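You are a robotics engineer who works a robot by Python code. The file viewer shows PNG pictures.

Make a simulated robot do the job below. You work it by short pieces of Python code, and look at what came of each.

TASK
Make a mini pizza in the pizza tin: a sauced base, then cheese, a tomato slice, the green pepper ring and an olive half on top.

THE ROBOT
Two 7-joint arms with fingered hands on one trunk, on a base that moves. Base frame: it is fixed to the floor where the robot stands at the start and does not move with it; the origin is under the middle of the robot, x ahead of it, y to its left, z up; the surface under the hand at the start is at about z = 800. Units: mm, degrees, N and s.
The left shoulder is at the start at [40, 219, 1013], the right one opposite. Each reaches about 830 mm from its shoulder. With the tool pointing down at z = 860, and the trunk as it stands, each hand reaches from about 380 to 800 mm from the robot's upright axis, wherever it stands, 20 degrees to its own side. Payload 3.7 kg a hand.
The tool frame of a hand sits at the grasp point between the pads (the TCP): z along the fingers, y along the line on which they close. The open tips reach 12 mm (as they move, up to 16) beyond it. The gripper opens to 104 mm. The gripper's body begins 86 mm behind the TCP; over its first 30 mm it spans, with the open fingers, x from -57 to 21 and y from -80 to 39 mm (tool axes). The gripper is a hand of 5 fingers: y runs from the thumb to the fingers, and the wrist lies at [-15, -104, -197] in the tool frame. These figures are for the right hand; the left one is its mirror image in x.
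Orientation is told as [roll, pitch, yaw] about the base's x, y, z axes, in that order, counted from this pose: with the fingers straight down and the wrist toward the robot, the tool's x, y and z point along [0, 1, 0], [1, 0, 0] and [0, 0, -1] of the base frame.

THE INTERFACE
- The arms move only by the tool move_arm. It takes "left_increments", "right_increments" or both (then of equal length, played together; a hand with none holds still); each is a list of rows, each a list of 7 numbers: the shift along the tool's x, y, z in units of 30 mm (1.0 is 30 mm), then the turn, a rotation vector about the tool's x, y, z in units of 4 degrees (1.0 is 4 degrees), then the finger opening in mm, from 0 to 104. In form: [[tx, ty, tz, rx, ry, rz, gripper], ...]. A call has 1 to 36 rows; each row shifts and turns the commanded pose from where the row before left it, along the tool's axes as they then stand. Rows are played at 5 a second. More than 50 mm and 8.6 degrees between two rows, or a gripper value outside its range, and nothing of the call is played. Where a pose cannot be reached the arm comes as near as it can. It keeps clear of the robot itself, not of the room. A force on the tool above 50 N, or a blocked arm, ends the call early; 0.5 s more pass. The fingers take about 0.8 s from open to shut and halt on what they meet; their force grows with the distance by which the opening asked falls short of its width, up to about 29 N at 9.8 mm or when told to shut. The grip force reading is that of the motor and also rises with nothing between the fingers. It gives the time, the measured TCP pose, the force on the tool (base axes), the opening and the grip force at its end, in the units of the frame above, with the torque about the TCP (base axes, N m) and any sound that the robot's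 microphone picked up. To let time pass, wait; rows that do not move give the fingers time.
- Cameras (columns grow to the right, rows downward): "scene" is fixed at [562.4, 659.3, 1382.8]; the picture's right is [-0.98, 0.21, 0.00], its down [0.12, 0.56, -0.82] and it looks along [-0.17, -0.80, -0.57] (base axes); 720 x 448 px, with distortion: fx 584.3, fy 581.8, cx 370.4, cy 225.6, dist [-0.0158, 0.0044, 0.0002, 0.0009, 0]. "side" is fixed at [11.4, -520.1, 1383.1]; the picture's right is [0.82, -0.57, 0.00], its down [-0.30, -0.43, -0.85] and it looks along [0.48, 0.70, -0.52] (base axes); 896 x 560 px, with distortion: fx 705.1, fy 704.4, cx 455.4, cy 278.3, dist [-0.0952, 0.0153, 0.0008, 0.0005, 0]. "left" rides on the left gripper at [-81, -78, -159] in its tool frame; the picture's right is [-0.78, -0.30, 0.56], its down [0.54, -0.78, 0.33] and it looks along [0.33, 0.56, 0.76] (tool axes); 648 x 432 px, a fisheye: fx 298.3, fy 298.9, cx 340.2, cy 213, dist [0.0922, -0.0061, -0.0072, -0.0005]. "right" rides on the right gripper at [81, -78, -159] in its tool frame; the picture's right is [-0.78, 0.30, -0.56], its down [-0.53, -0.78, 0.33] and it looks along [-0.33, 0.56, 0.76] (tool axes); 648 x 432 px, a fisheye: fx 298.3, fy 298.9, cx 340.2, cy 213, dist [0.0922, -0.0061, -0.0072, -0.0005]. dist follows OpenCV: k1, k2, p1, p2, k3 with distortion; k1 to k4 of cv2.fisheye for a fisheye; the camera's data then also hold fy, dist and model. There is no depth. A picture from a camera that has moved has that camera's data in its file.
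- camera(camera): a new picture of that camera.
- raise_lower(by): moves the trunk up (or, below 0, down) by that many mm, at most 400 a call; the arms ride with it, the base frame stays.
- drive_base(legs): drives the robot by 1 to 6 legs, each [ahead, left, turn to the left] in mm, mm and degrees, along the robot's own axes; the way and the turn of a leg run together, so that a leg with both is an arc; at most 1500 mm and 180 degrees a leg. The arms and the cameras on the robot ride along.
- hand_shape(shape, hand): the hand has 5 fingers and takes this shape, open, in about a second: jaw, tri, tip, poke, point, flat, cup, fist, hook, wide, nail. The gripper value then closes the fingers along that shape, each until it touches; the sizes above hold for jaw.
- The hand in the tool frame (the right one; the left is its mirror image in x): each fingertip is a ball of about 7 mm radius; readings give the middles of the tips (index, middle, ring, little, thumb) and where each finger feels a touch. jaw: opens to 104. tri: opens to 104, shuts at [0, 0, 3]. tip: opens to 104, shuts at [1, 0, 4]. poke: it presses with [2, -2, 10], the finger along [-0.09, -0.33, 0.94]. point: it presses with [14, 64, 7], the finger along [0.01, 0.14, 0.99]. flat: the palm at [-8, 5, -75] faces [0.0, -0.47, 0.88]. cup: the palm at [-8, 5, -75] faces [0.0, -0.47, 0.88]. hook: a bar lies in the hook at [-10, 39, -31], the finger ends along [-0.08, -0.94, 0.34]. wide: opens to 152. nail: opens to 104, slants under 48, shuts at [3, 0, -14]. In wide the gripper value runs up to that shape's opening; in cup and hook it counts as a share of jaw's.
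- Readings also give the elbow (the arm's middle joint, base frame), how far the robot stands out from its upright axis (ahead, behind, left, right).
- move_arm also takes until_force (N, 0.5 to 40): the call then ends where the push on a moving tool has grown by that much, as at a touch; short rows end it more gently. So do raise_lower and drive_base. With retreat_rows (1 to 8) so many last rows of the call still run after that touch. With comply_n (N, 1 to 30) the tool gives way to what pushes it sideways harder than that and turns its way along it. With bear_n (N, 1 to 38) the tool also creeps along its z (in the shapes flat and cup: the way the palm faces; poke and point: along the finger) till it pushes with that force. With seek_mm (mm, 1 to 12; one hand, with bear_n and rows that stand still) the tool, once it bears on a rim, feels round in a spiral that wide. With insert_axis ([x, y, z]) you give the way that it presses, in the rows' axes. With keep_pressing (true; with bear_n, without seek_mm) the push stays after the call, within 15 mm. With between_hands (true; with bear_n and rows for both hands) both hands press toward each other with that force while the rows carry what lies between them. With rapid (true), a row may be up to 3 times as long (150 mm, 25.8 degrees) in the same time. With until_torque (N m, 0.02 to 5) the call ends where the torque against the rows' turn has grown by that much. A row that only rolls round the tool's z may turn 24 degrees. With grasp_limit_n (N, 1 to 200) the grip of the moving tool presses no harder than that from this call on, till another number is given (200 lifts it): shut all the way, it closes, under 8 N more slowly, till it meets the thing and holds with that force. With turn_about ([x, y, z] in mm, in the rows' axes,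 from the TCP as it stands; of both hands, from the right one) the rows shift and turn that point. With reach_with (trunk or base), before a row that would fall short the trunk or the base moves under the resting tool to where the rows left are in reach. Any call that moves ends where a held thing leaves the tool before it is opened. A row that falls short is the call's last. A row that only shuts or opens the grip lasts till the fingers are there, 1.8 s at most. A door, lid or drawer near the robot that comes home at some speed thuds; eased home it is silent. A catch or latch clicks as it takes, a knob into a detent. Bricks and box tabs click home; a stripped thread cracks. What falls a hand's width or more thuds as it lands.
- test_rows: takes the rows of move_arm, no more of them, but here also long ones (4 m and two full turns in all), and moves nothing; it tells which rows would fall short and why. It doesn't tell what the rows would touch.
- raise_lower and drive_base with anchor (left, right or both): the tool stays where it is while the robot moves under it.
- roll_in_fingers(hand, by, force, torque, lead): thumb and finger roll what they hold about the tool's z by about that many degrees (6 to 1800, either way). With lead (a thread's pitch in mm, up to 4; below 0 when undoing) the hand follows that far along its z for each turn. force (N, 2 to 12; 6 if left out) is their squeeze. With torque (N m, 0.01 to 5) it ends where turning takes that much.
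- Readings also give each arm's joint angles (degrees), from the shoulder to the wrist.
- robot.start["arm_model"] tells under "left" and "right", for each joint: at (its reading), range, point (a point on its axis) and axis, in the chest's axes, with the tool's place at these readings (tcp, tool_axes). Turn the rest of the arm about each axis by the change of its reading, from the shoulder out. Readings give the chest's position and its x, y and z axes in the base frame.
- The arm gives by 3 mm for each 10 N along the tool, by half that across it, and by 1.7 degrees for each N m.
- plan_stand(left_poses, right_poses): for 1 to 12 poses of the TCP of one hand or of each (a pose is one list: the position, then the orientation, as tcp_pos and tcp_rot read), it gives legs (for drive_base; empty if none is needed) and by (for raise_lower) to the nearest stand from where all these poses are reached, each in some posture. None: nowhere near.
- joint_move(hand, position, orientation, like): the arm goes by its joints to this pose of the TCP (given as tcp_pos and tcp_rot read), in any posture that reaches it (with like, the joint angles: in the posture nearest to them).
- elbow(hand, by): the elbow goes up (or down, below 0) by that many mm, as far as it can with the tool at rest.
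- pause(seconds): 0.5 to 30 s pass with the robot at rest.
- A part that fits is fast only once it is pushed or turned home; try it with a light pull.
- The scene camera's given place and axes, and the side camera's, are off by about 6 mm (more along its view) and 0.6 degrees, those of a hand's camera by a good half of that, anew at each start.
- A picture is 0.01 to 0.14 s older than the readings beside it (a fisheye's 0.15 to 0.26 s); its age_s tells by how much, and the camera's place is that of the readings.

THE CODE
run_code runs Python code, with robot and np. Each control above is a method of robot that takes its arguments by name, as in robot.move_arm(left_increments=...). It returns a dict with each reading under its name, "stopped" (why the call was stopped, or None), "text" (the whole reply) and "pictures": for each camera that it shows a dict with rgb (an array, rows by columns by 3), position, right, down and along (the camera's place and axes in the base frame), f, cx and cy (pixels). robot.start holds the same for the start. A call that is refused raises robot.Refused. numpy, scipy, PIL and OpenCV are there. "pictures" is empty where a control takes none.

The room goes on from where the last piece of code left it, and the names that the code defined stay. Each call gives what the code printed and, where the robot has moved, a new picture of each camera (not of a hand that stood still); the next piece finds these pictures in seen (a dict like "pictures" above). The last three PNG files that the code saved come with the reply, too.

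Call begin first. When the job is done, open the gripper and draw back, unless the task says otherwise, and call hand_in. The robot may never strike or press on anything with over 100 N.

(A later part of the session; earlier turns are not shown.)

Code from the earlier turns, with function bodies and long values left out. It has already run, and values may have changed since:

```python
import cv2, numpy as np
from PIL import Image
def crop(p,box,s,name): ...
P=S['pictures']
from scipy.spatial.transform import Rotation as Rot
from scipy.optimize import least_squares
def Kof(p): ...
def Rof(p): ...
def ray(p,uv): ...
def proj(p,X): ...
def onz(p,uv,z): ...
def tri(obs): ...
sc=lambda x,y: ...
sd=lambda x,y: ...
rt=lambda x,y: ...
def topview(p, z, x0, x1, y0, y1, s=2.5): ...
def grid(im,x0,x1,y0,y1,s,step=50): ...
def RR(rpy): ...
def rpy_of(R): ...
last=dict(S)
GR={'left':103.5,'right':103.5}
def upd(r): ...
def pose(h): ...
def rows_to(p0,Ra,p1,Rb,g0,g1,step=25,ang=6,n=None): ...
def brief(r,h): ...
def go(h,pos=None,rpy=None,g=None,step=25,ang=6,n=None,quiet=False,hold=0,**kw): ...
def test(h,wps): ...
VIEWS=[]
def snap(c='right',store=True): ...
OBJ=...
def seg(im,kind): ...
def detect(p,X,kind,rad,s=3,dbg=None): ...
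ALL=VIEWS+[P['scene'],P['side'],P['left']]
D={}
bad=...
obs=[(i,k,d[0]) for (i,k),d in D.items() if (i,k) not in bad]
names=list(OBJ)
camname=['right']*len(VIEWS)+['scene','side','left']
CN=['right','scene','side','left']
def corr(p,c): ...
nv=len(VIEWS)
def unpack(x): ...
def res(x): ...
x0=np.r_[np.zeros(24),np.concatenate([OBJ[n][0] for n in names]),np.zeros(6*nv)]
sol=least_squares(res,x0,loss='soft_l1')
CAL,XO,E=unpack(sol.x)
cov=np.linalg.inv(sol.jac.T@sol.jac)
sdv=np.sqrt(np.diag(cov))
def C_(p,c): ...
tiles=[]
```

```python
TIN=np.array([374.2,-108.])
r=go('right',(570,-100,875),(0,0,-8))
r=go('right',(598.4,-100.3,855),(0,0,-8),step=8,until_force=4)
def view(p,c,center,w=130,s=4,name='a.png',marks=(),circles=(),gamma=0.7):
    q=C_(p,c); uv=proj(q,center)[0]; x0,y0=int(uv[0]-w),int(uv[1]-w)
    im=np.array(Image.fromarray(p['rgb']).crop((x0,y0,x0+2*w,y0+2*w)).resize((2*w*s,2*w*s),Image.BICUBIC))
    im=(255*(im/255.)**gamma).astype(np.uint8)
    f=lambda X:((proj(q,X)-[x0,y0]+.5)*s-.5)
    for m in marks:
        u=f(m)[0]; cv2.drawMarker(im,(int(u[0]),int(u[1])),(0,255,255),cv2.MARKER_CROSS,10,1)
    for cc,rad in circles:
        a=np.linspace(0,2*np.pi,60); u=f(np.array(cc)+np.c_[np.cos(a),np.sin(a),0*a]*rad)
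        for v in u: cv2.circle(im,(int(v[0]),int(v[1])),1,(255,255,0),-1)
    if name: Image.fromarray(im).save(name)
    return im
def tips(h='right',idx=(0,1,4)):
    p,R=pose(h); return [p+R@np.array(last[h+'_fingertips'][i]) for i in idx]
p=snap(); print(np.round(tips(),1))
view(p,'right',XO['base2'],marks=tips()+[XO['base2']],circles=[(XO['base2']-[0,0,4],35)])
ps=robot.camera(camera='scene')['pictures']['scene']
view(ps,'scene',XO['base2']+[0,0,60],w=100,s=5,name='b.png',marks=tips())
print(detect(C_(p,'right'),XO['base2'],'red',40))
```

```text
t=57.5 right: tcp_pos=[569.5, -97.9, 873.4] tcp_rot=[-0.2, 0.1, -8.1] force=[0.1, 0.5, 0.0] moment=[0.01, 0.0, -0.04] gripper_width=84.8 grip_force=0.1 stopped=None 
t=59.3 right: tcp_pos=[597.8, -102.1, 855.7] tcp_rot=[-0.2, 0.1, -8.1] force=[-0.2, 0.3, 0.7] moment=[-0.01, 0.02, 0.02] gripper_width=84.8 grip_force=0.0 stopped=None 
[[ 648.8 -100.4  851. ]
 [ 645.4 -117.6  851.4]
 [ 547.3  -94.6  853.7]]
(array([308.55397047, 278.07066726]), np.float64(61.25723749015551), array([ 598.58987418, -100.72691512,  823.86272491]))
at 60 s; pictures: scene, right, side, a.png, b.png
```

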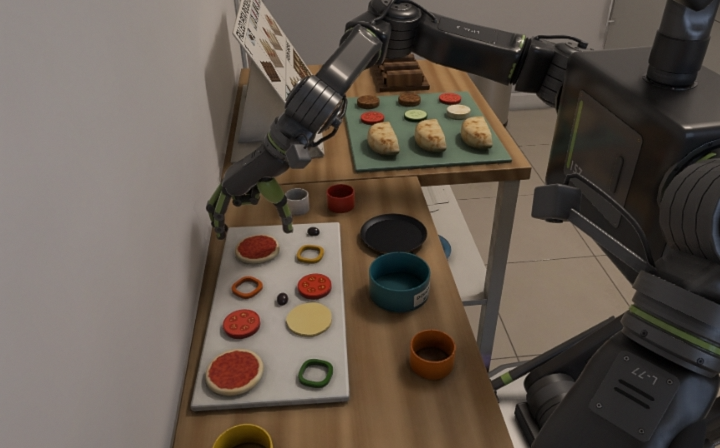

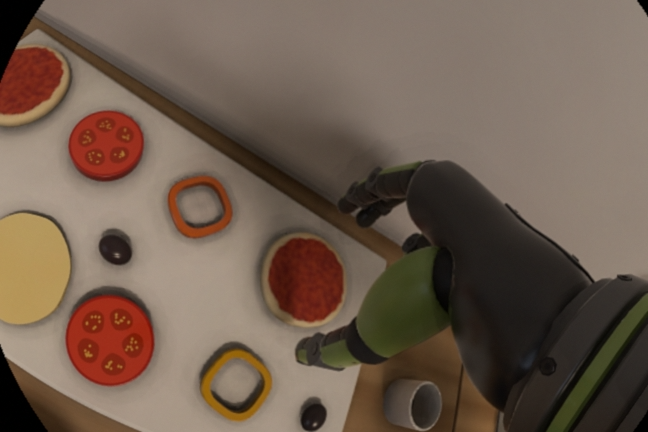

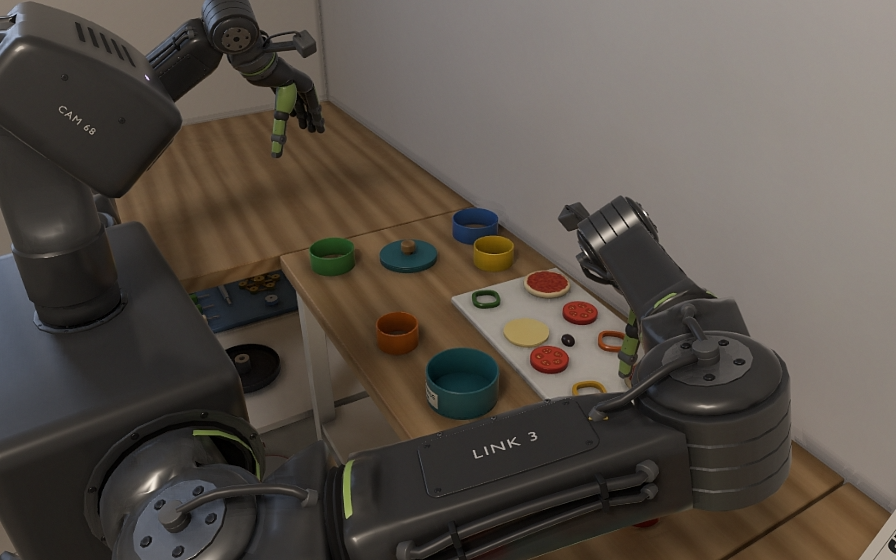

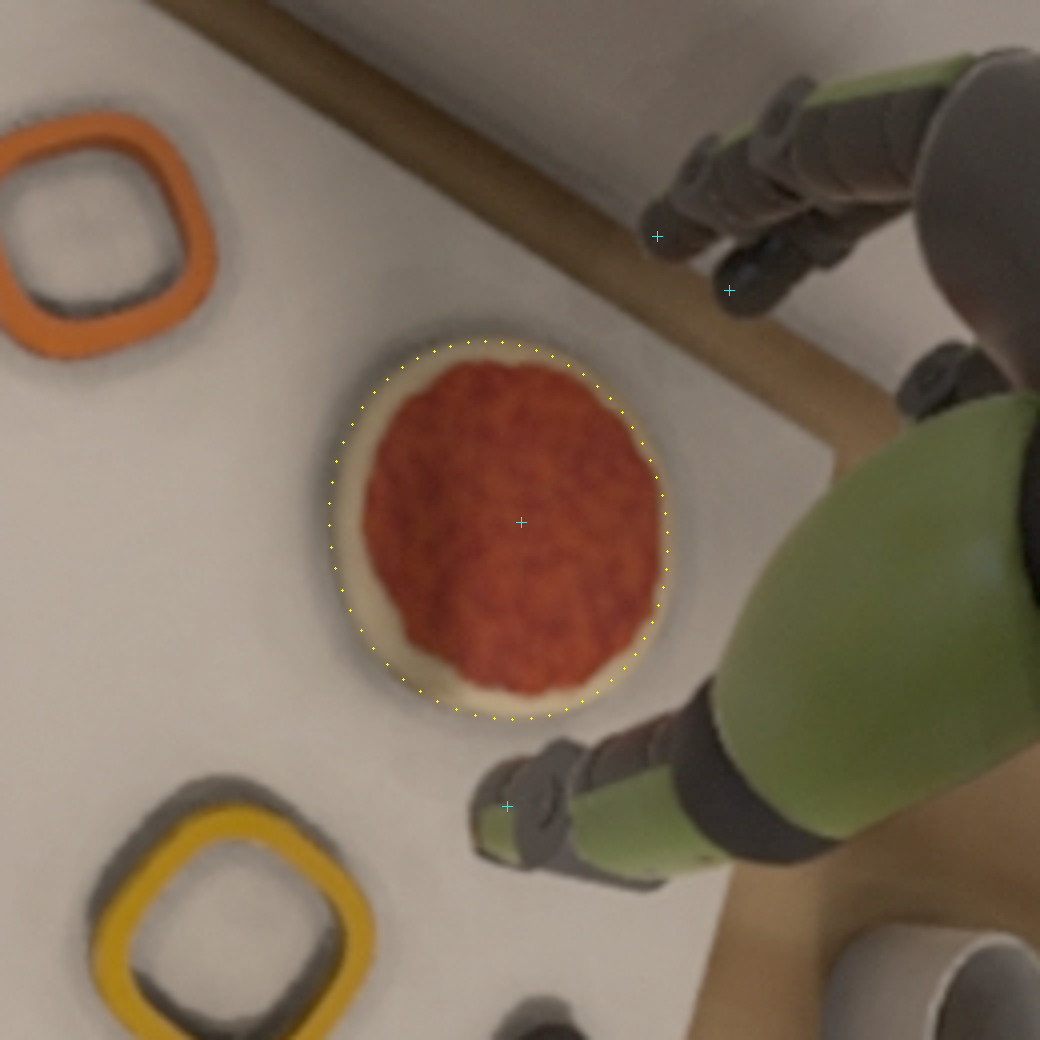

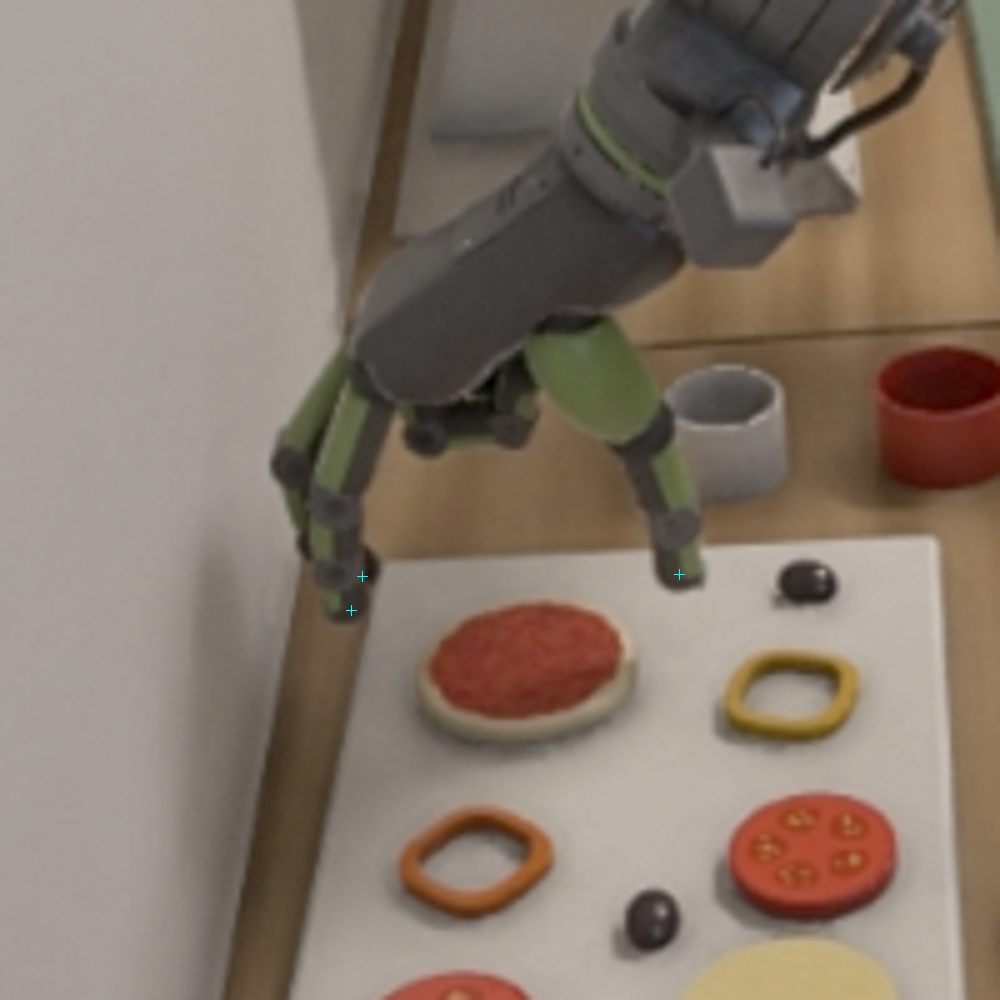

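```python
def fine(h,pos,rpy,tol=0.7,it=3):
    for i in range(it):
        p0,Ra=pose(h)
        if np.linalg.norm(p0-pos)<tol and Rot.from_matrix(Ra.T@RR(rpy)).magnitude()<np.radians(.35): break
        r=go(h,pos,rpy,quiet=True,hold=1)
    print('fine',last[h+'_tcp_pos'],last[h+'_tcp_rot'])
def down(h,dist,step=1.5,f=2,**kw):
    p0,Ra=pose(h); n=int(np.ceil(abs(dist)/step)); t=Ra.T@np.array([0,0,-dist/n])/30
    rows=[[*map(float,t),0,0,0,float(GR[h])]]*n
    if f: kw['until_force']=f
    while rows:
        r=upd(robot.move_arm(**{h+'_increments':rows[:36]},**kw)); rows=rows[36:]
        if r['stopped']: break
    brief(r,h); return r
go('right',(598.6,-100.5,840),(0,0,-8),step=8,g=82)
fine('right',np.array([598.6,-100.5,838]),(0,0,-8))
r=down('right',20,step=1,f=2); print(r['text'])
p=snap(store=False); print(np.round(tips(),1))
view(p,'right',XO['base2'],marks=tips()+[XO['base2']],circles=[(XO['base2']-[0,0,4],35)]);
```

```text
t=60.5 right: tcp_pos=[598.2, -98.5, 838.5] tcp_rot=[0.4, 0.1, -8.1] force=[0.5, 0.3, -0.2] moment=[0.02, 0.02, -0.04] gripper_width=82.3 grip_force=0.1 stopped=None 
fine [600.1, -101.8, 839.9] [-0.3, 0.1, -8.2]
t=66.2 right: tcp_pos=[598.7, -101.3, 824.1] tcp_rot=[-0.3, 0.0, -8.1] force=[0.1, -0.2, 0.8] moment=[0.01, -0.09, 0.0] gripper_width=82.7 grip_force=0.0 stopped=stopped in row 17 (right hand): the force on the tool changed by as much as was asked; the commanded pose now lies on the row's line, as far along as the tool got {'right_touch': [None, [-11.1, 48.9, 11.0], None, None, None]}
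time: 66.2
left_tcp_pos: [398.2, 481.7, 999.1]
left_tcp_rot: [-0.1, 0.2, 34.7]
left_force: [0.3, -0.3, 0.1]
left_moment: [0.04, -0.02, 0.01]
left_gripper_width: 103.5
left_grip_force: 0.0
left_shape: jaw
left_fingertips: [[-5.7, 57.5, 2.8], [11.7, 58.8, 4.2], [28.2, 59.8, -0.8], [43.5, 58.2, -19.2], [-0.4, -58.6, 2.5]]
left_joint angles: [100.1, 84.8, -63.5, 109.3, 71.2, -103.0, 50.1]
left_elbow: [83.8, 531.2, 1030.4]
right_tcp_pos: [598.7, -101.3, 824.1]
right_tcp_rot: [-0.3, 0.0, -8.1]
right_force: [0.1, -0.2, 0.8]
right_moment: [0.01, -0.09, 0.0]
right_gripper_width: 82.7
right_grip_force: 0.0
right_shape: tri
right_fingertips: [[9.3, 47.5, 4.1], [-9.1, 48.3, 4.0], [-25.1, -6.4, -55.2], [-36.3, -7.6, -61.6], [0.2, -48.0, 3.2]]
right_touch: [-, [-11.1, 48.9, 11.0], -, -, -]
right_joint angles: [101.3, 26.0, -104.8, 87.4, -115.8, 69.3, -102.9]
right_elbow: [330.2, -342.5, 1064.1]
right joints allow a turn about the tool's z of: [90.0, -40.0]
trunk travel left (down, up): [-250.0, 221.0]
robot x, y, heading: [-1.0, 1.5, -0.4]
stands out: [673.0, 419.0, 599.0, 411.0]
chest position: [1.6, 1.6, 1012.5]
chest axes: [[1.0, 0.0, -0.0012], [0.0, 1.0, -0.0015], [0.0012, 0.0015, 1.0]]
stopped in row 17 (right hand): the force on the tool changed by as much as was asked; the commanded pose now lies on the row's line, as far along as the tool got
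[[ 647.   -98.8  820. ]
 [ 645.2 -117.1  820.1]
 [ 551.2  -94.4  820.9]]
at 67 s; pictures: scene, right, side, a.png
```

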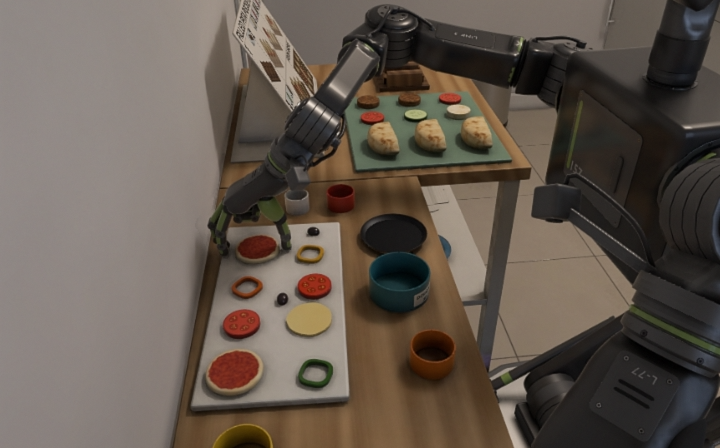

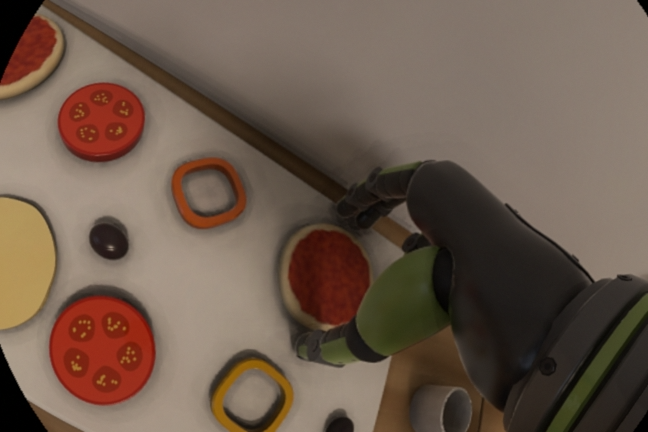

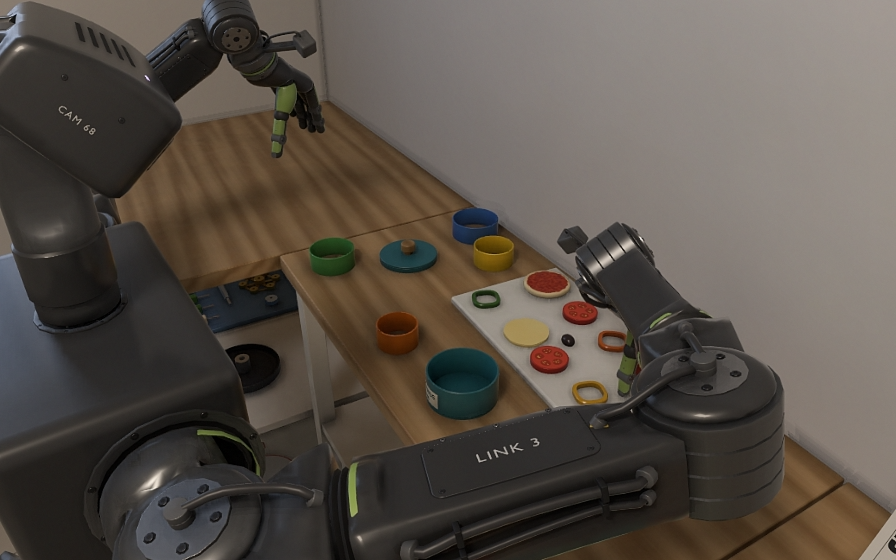

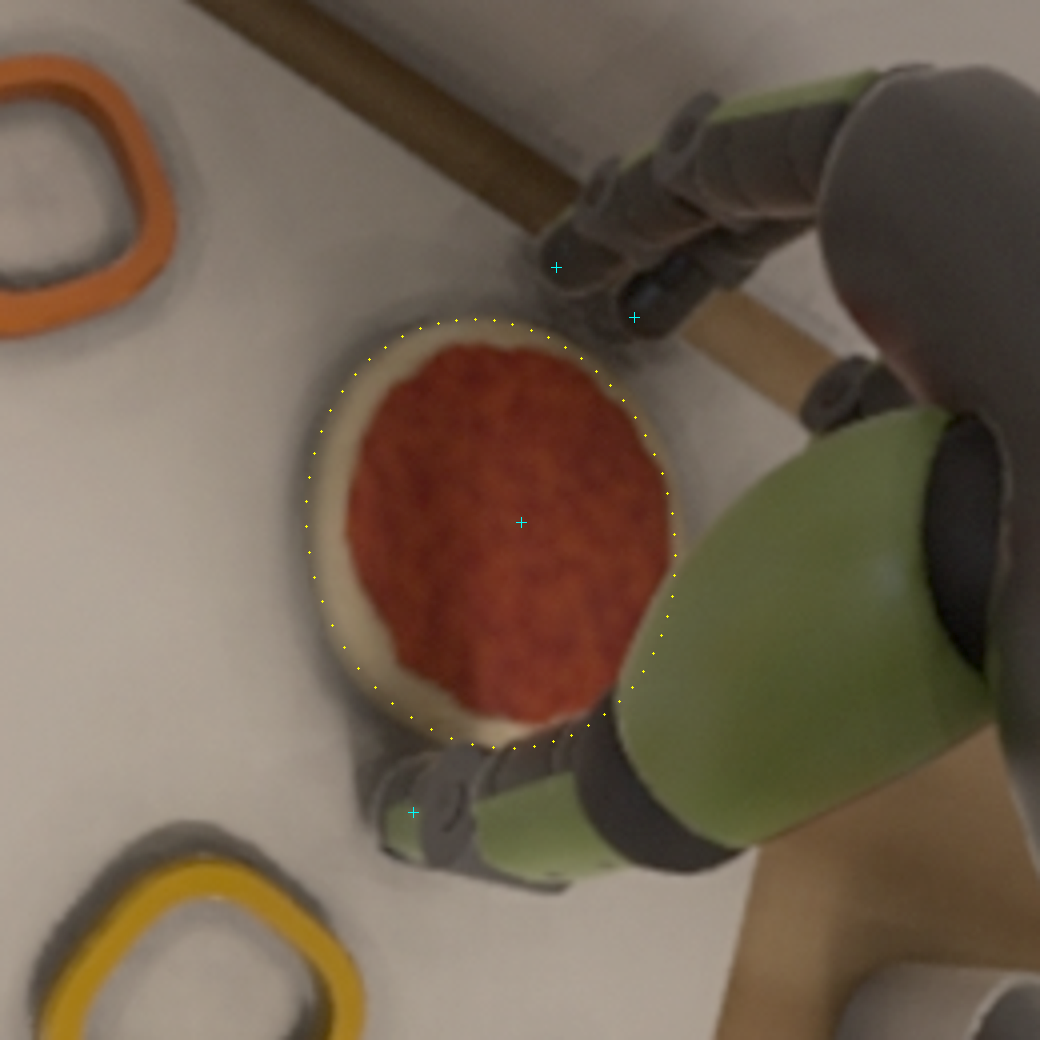

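```python
def grip(h,gs,**kw):
    GR[h]=gs[-1]
    r=upd(robot.move_arm(**{h+'_increments':[[0,0,0,0,0,0,float(g)] for g in gs]},**kw)); brief(r,h); print(r[h+'_fingertips']); return r
r=grip('right',[78,74,70,66,62,58,58,58],grasp_limit_n=6)
r=down('right',-12,step=2,f=0); print(r['right_fingertips'])
p=snap(store=False)
pp=pose('right')[0]
view(p,'right',pp,marks=tips(),circles=[(pp-[0,0,5],35)]);
ps=robot.camera(camera='scene')['pictures']['scene']
view(ps,'scene',pp,w=60,s=8,name='b.png');
```

```text
t=68.9 right: tcp_pos=[598.8, -101.2, 824.4] tcp_rot=[-0.4, 0.0, -8.1] force=[0.9, 0.0, 1.8] moment=[-0.05, -0.04, 0.01] gripper_width=68.1 grip_force=5.8 stopped=None {'right_touch': [[8.7, 35.0, 4.0], [-8.3, 38.1, 8.3], None, None, [1.5, -33.8, 5.0]]}
[[9.5, 41.0, 4.0], [-9.8, 40.2, 3.7], [-24.8, -5.8, -65.2], [-36.5, -6.3, -69.6], [-0.3, -40.0, 3.9]]
t=70.5 right: tcp_pos=[600.8, -101.9, 838.7] tcp_rot=[-0.3, 0.2, -8.2] force=[0.1, -0.1, -0.9] moment=[-0.01, -0.01, 0.04] gripper_width=68.1 grip_force=6.3 stopped=None {'right_touch': [[8.4, 34.8, 3.8], [-6.8, 34.9, 5.1], None, None, [0.7, -34.1, 4.9]]}
[[8.1, 39.7, 3.8], [-9.8, 40.2, 3.7], [-24.9, -5.0, -64.8], [-36.5, -6.3, -69.6], [-0.3, -40.0, 3.9]]
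at 71 s; pictures: scene, right, side, a.png, b.png
```

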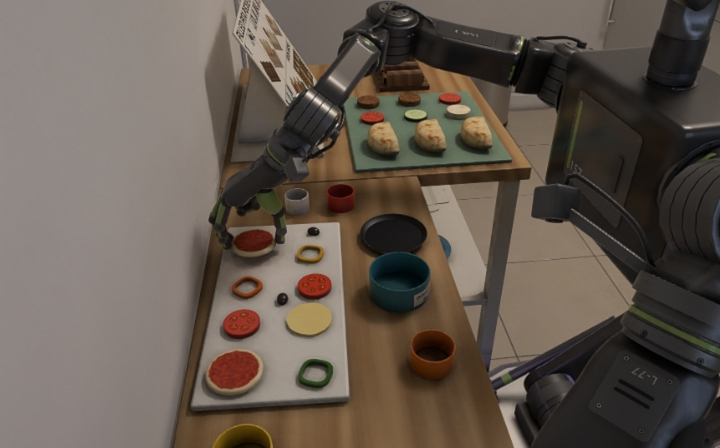

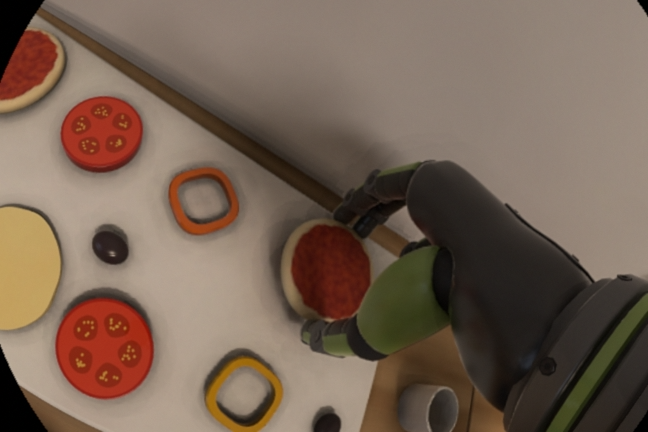

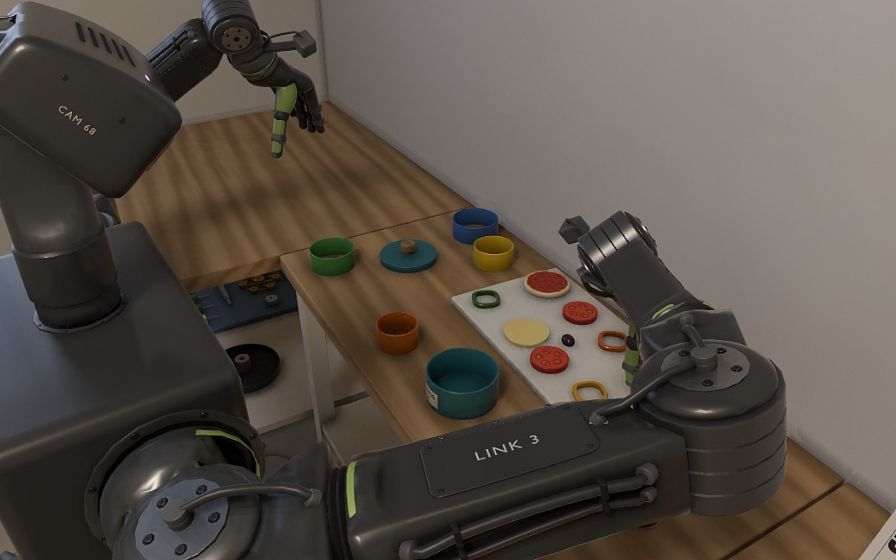

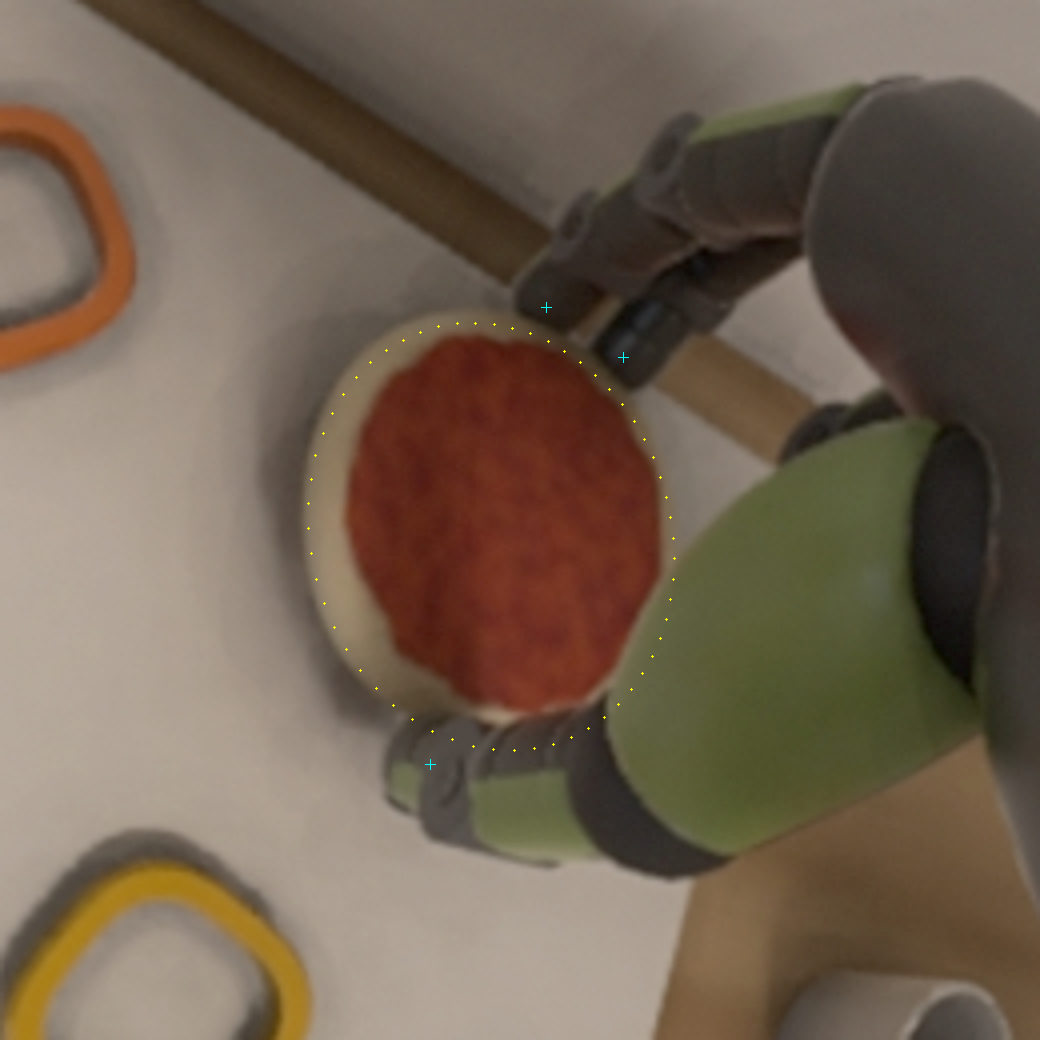

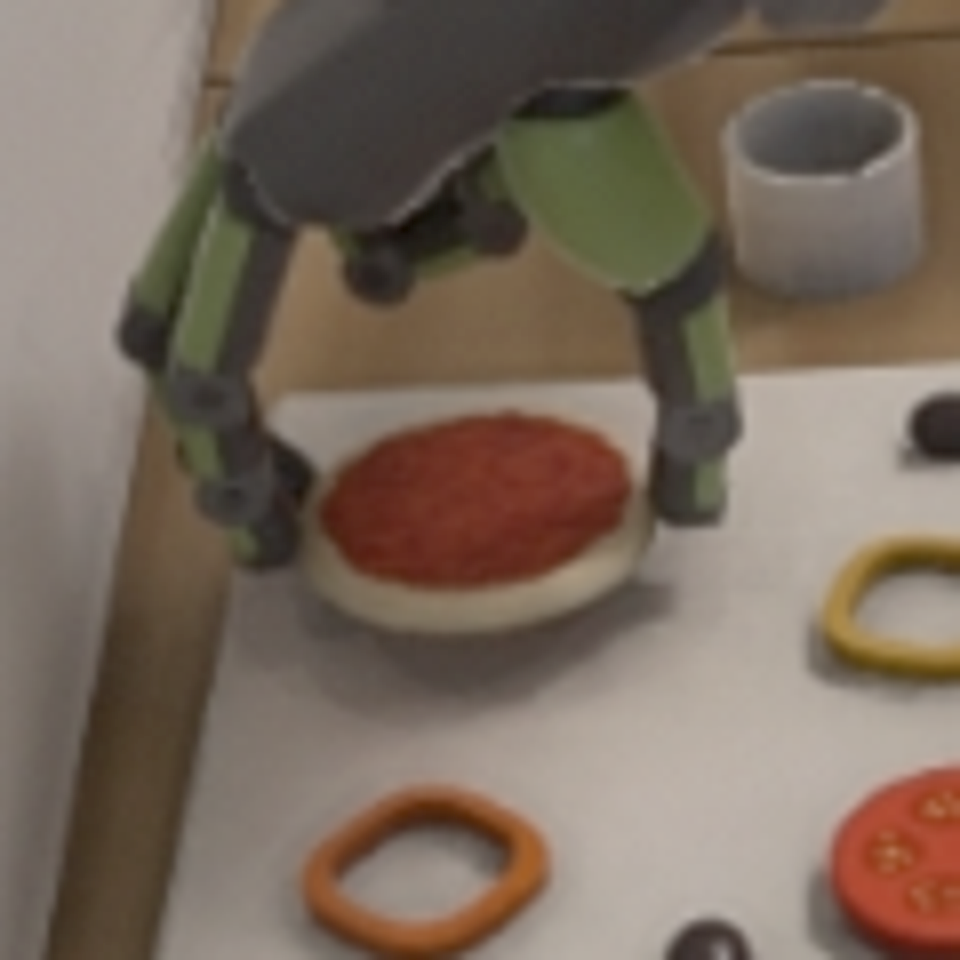

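```python
go('right',(590,-101,850),(0,0,-8),step=5)
go('right',(TIN[0],TIN[1],848),(0,0,-8),step=12)
go('right',(TIN[0],TIN[1],832),(0,0,-8),step=4,hold=1)
print(last['right_joint angles'],last['right_elbow'])
def look(center=None,circles=(),marks=(),w=130,ws=60):
    p=snap(store=False); pp=pose('right')[0] if center is None else np.array(center,float)
    view(p,'right',pp,w=w,s=int(1040/(2*w)),marks=list(marks),circles=circles)
    ps=robot.camera(camera='scene')['pictures']['scene']; pd=robot.camera(camera='side')['pictures']['side']
    a=view(ps,'scene',pp,w=ws,s=int(720/(2*ws)),name=None,circles=circles); b=view(pd,'side',pp,w=ws,s=int(720/(2*ws)),name=None,circles=circles)
    Image.fromarray(np.hstack([a,b])).save('b.png'); return p,ps,pd
pp=pose('right')[0]
p,ps,pd=look(circles=[(pp-[0,0,5],35),([*TIN,813.5],55.5)])
```

```text
t=72.1 right: tcp_pos=[589.1, -99.8, 847.6] tcp_rot=[0.2, -0.3, -8.0] force=[-0.3, 0.3, -0.2] moment=[-0.02, -0.03, -0.01] gripper_width=68.1 grip_force=5.7 stopped=None {'right_touch': [[8.1, 34.5, 3.7], [-7.1, 34.7, 5.4], None, None, [1.6, -33.7, 5.5]]}
t=76.2 right: tcp_pos=[372.6, -108.0, 847.3] tcp_rot=[0.2, -0.1, -7.6] force=[0.0, -0.8, 0.6] moment=[0.02, -0.01, 0.01] gripper_width=68.4 grip_force=6.0 stopped=None {'right_touch': [[7.7, 35.0, 4.0], [-7.5, 33.8, 3.6], None, None, [2.8, -34.2, 5.7]]}
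t=77.5 right: tcp_pos=[374.2, -108.9, 833.8] tcp_rot=[0.0, 0.1, -8.0] force=[0.1, 1.2, 0.1] moment=[0.0, 0.0, 0.01] gripper_width=68.4 grip_force=6.2 stopped=None {'right_touch': [[7.6, 35.2, 4.2], [-8.6, 33.6, 4.8], None, None, [1.7, -34.4, 5.4]]}
[107.2, 37.7, -103.5, 138.8, -118.2, 90.2, -69.3] [290.1, -400.4, 1091.1]
at 78 s; pictures: scene, right, side, a.png, b.png
```

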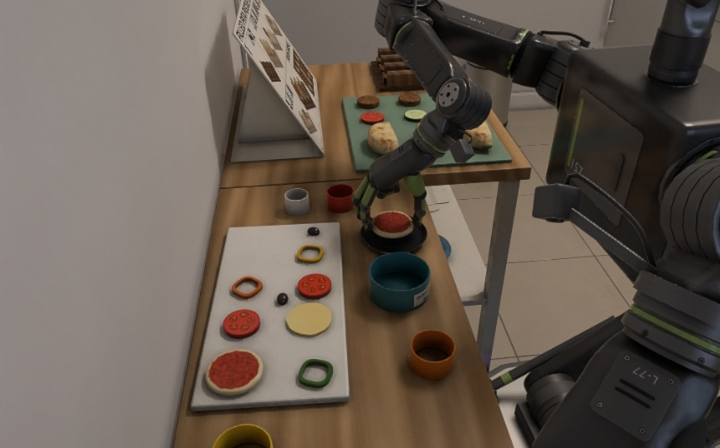

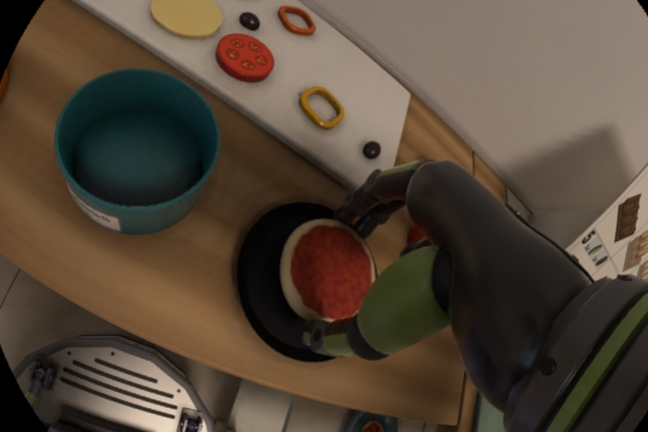

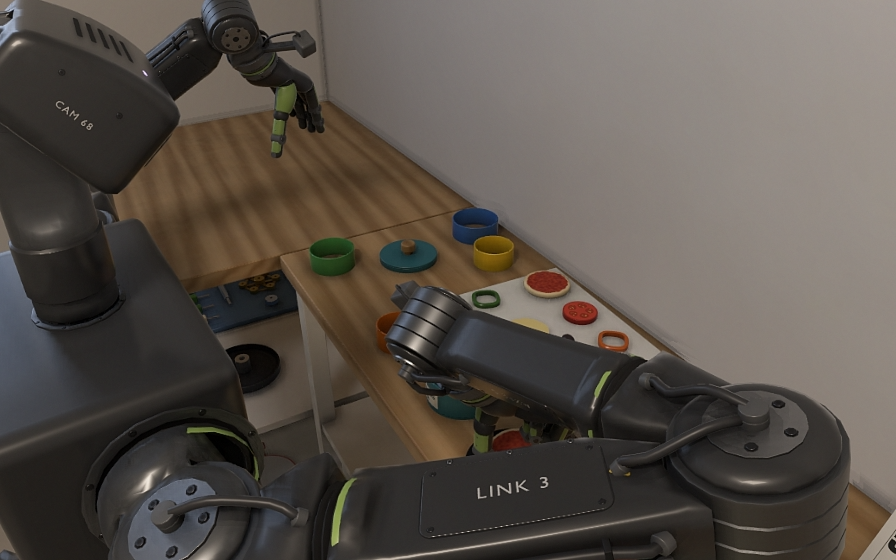

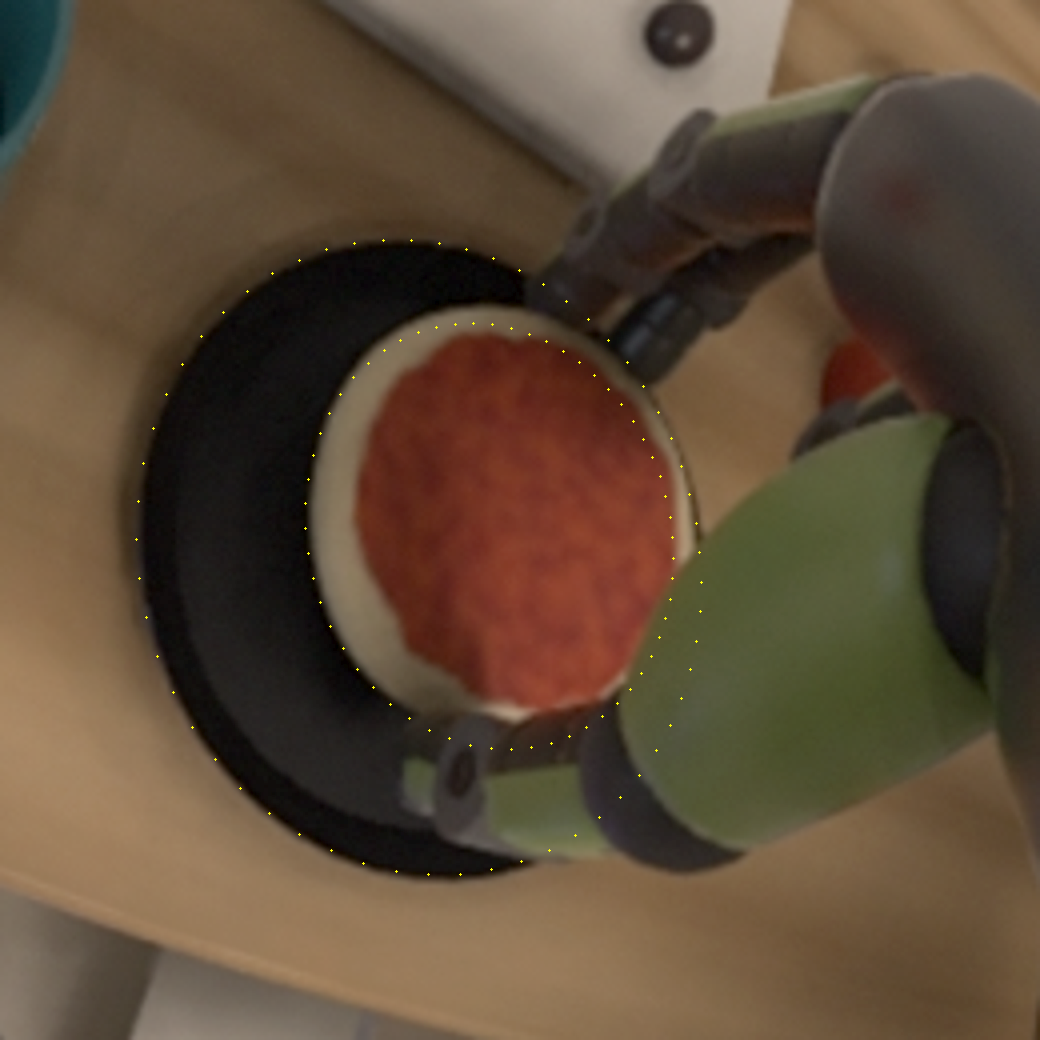

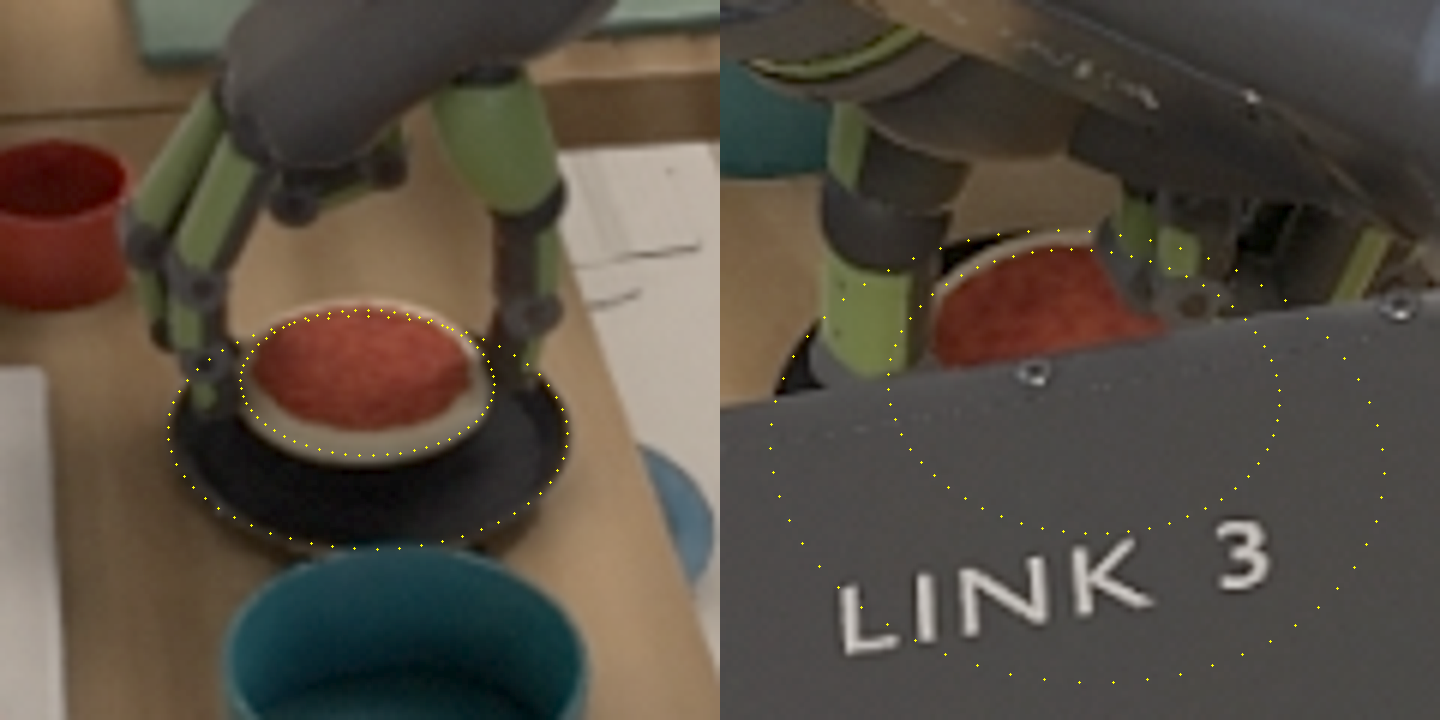

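```python
go('right',(TIN[0]-0.5,TIN[1]+0.5,824),(0,0,-8),step=3)
r=down('right',14,step=0.8,f=2)
pp=pose('right')[0]
p,ps,pd=look(circles=[(pp-[0,0,5],35),([*TIN,813.5],55.5)])
```

```text
t=79.1 right: tcp_pos=[375.1, -107.9, 822.9] tcp_rot=[0.1, 0.1, -8.0] force=[0.6, -0.1, -0.4] moment=[0.0, -0.01, -0.04] gripper_width=68.4 grip_force=5.8 stopped=None {'right_touch': [[8.5, 34.9, 3.7], [-7.7, 34.5, 3.9], None, None, [1.6, -34.2, 5.0]]}
t=82.1 right: tcp_pos=[375.2, -107.6, 817.1] tcp_rot=[0.1, 0.1, -8.0] force=[-0.4, 0.1, 0.2] moment=[0.02, 0.03, 0.01] gripper_width=68.1 grip_force=6.0 stopped=stopped in row 12 (right hand): the force on the tool changed by as much as was asked; the commanded pose now lies on the row's line, as far along as the tool got {'right_touch': [[7.6, 35.3, 3.4], [-8.6, 35.4, 3.7], None, None, [1.2, -34.3, 5.3]]}
at 83 s; pictures: scene, right, side, a.png, b.png
```

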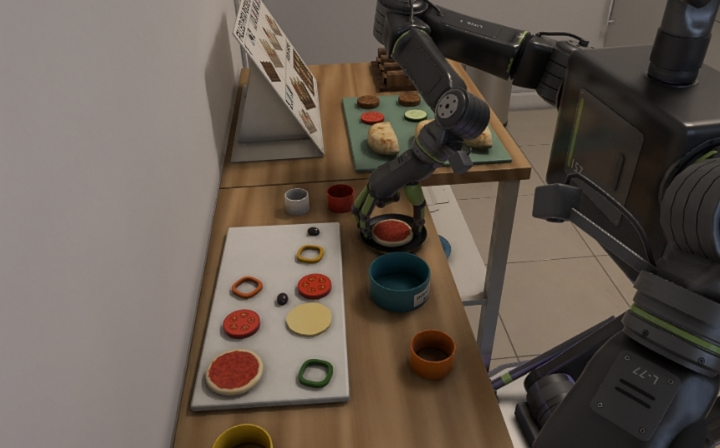

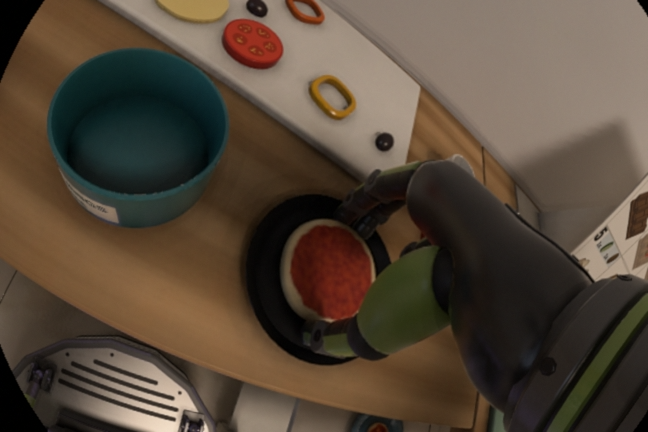

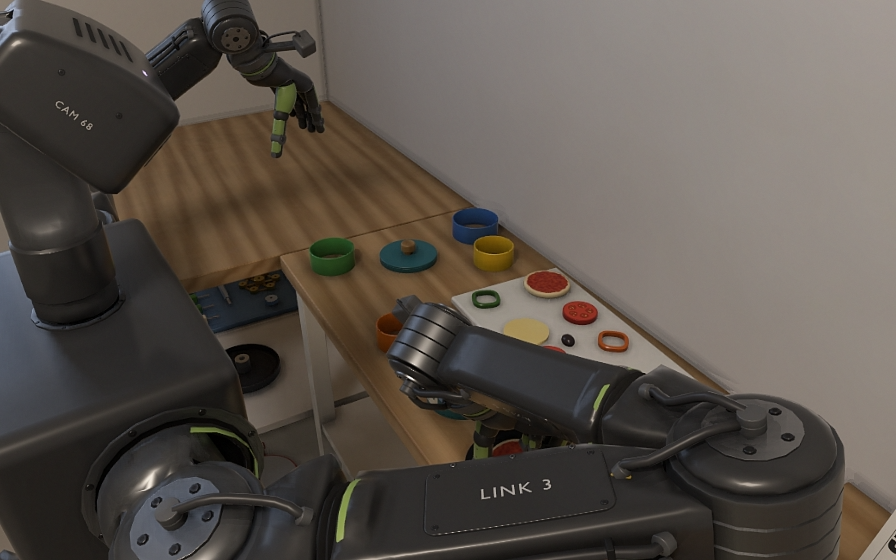

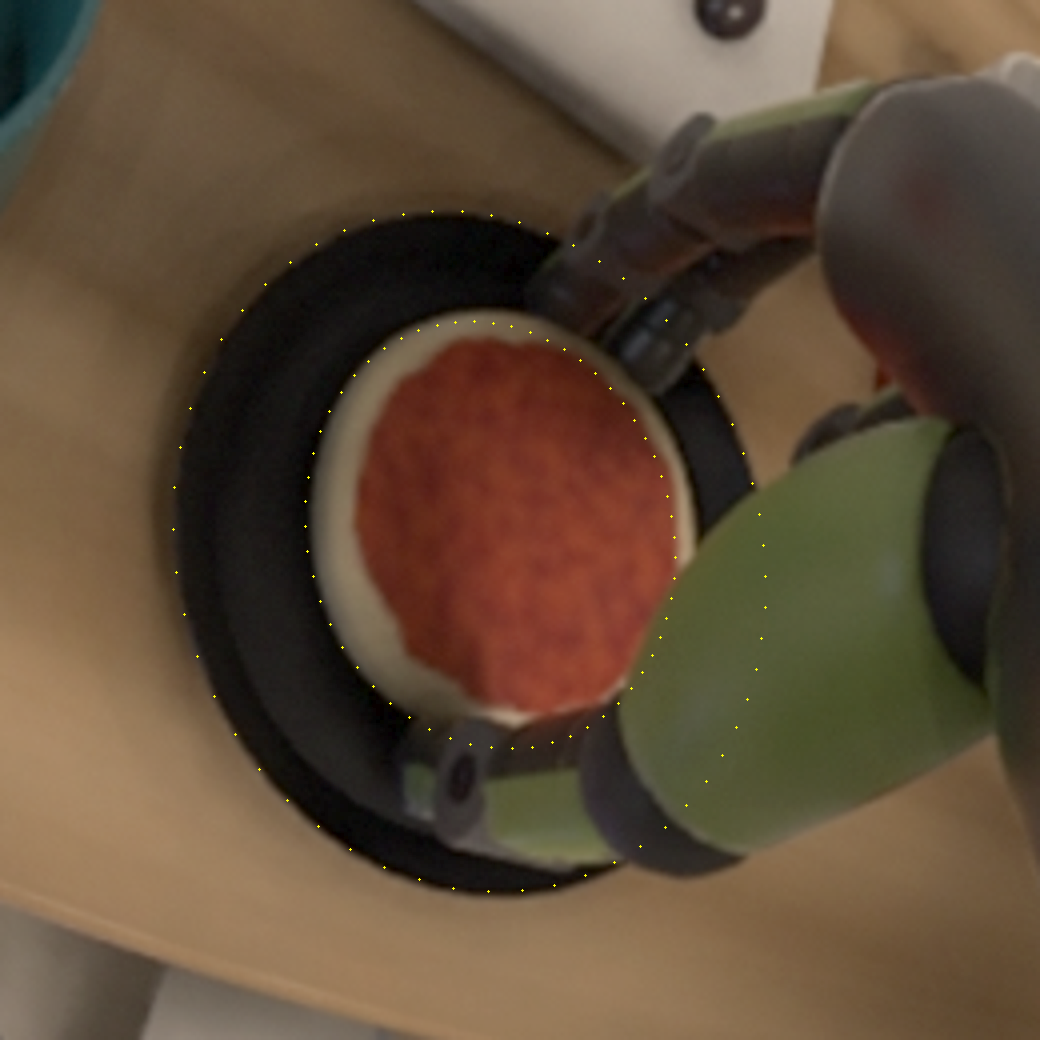

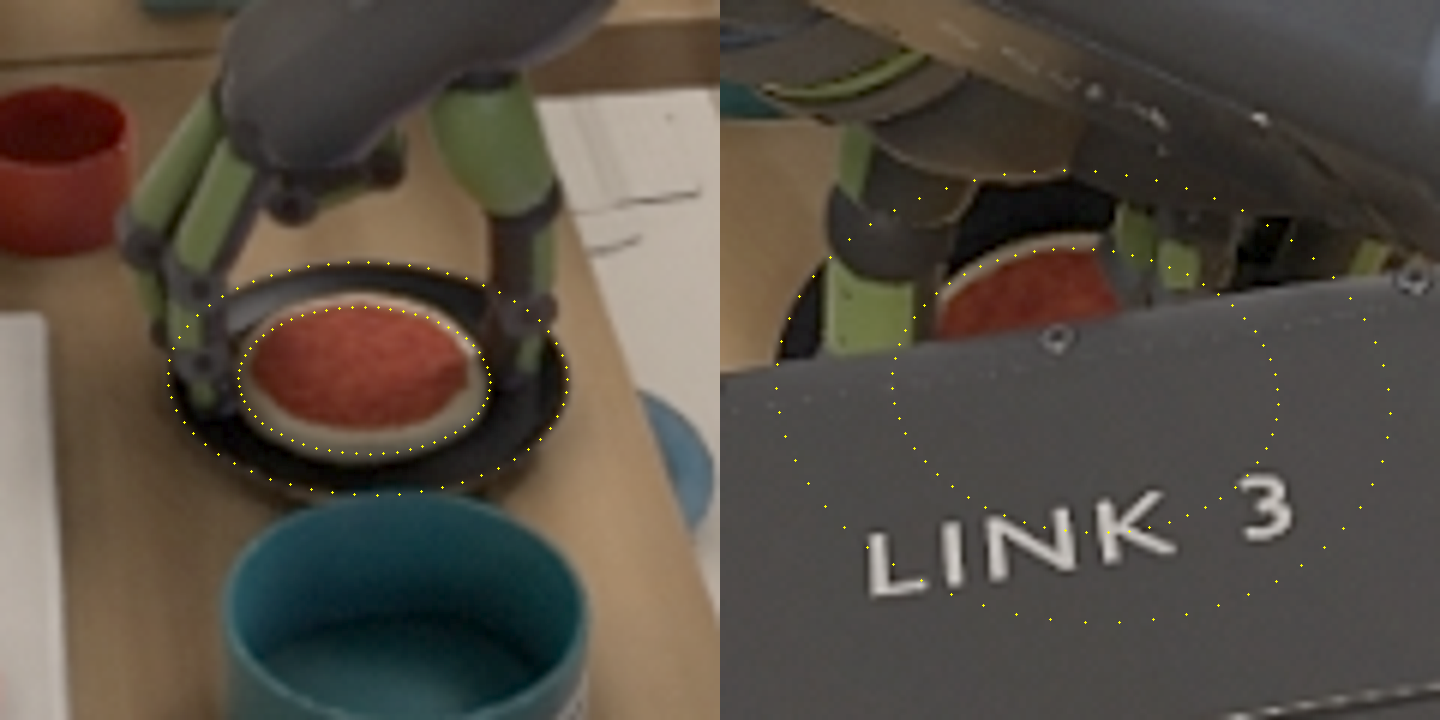

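```python
r=grip('right',[71,74,76,76,76])
r=down('right',-14,step=2,f=0)
go('right',(395,-125,880),(0,0,-8),step=12)
p,ps,pd=look(center=[*TIN,813],circles=[([*TIN,813.5],55.5)])
print(detect(C_(p,'right'),[*TIN,815],'red',40),detect(C_(ps,'scene'),[*TIN,815],'red',40))
```

```text
t=84.3 right: tcp_pos=[375.1, -107.5, 817.6] tcp_rot=[0.1, 0.0, -8.0] force=[0.6, 0.5, 1.9] moment=[-0.03, -0.03, -0.01] gripper_width=72.5 grip_force=0.1 stopped=None {'right_touch': [[8.7, 46.8, 10.5], [-13.6, 50.2, 6.5], None, None, [3.6, -46.7, 10.8]]}
[[8.4, 42.3, 4.2], [-9.0, 42.9, 3.6], [-24.9, -3.7, -65.7], [-36.5, -6.3, -69.6], [0.1, -42.0, 3.4]]
t=86.0 right: tcp_pos=[374.7, -108.1, 831.6] tcp_rot=[0.1, 0.0, -8.0] force=[-0.5, 0.4, 0.6] moment=[-0.01, -0.05, 0.02] gripper_width=75.7 grip_force=0.0 stopped=None 
t=88.1 right: tcp_pos=[394.6, -124.0, 876.3] tcp_rot=[0.1, 0.1, -8.0] force=[0.2, -0.3, -0.2] moment=[-0.02, 0.0, 0.01] gripper_width=75.7 grip_force=0.0 stopped=None 
(array([268.15406101, 302.46075147]), np.float64(61.072201329583116), array([ 375.95546162, -107.81169015,  815.        ])) (array([392.0977319 , 230.79542773]), np.float64(59.547471789801165), array([ 375.21575674, -109.03563427,  815.        ]))
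at 89 s; pictures: scene, right, side, a.png, b.png
```

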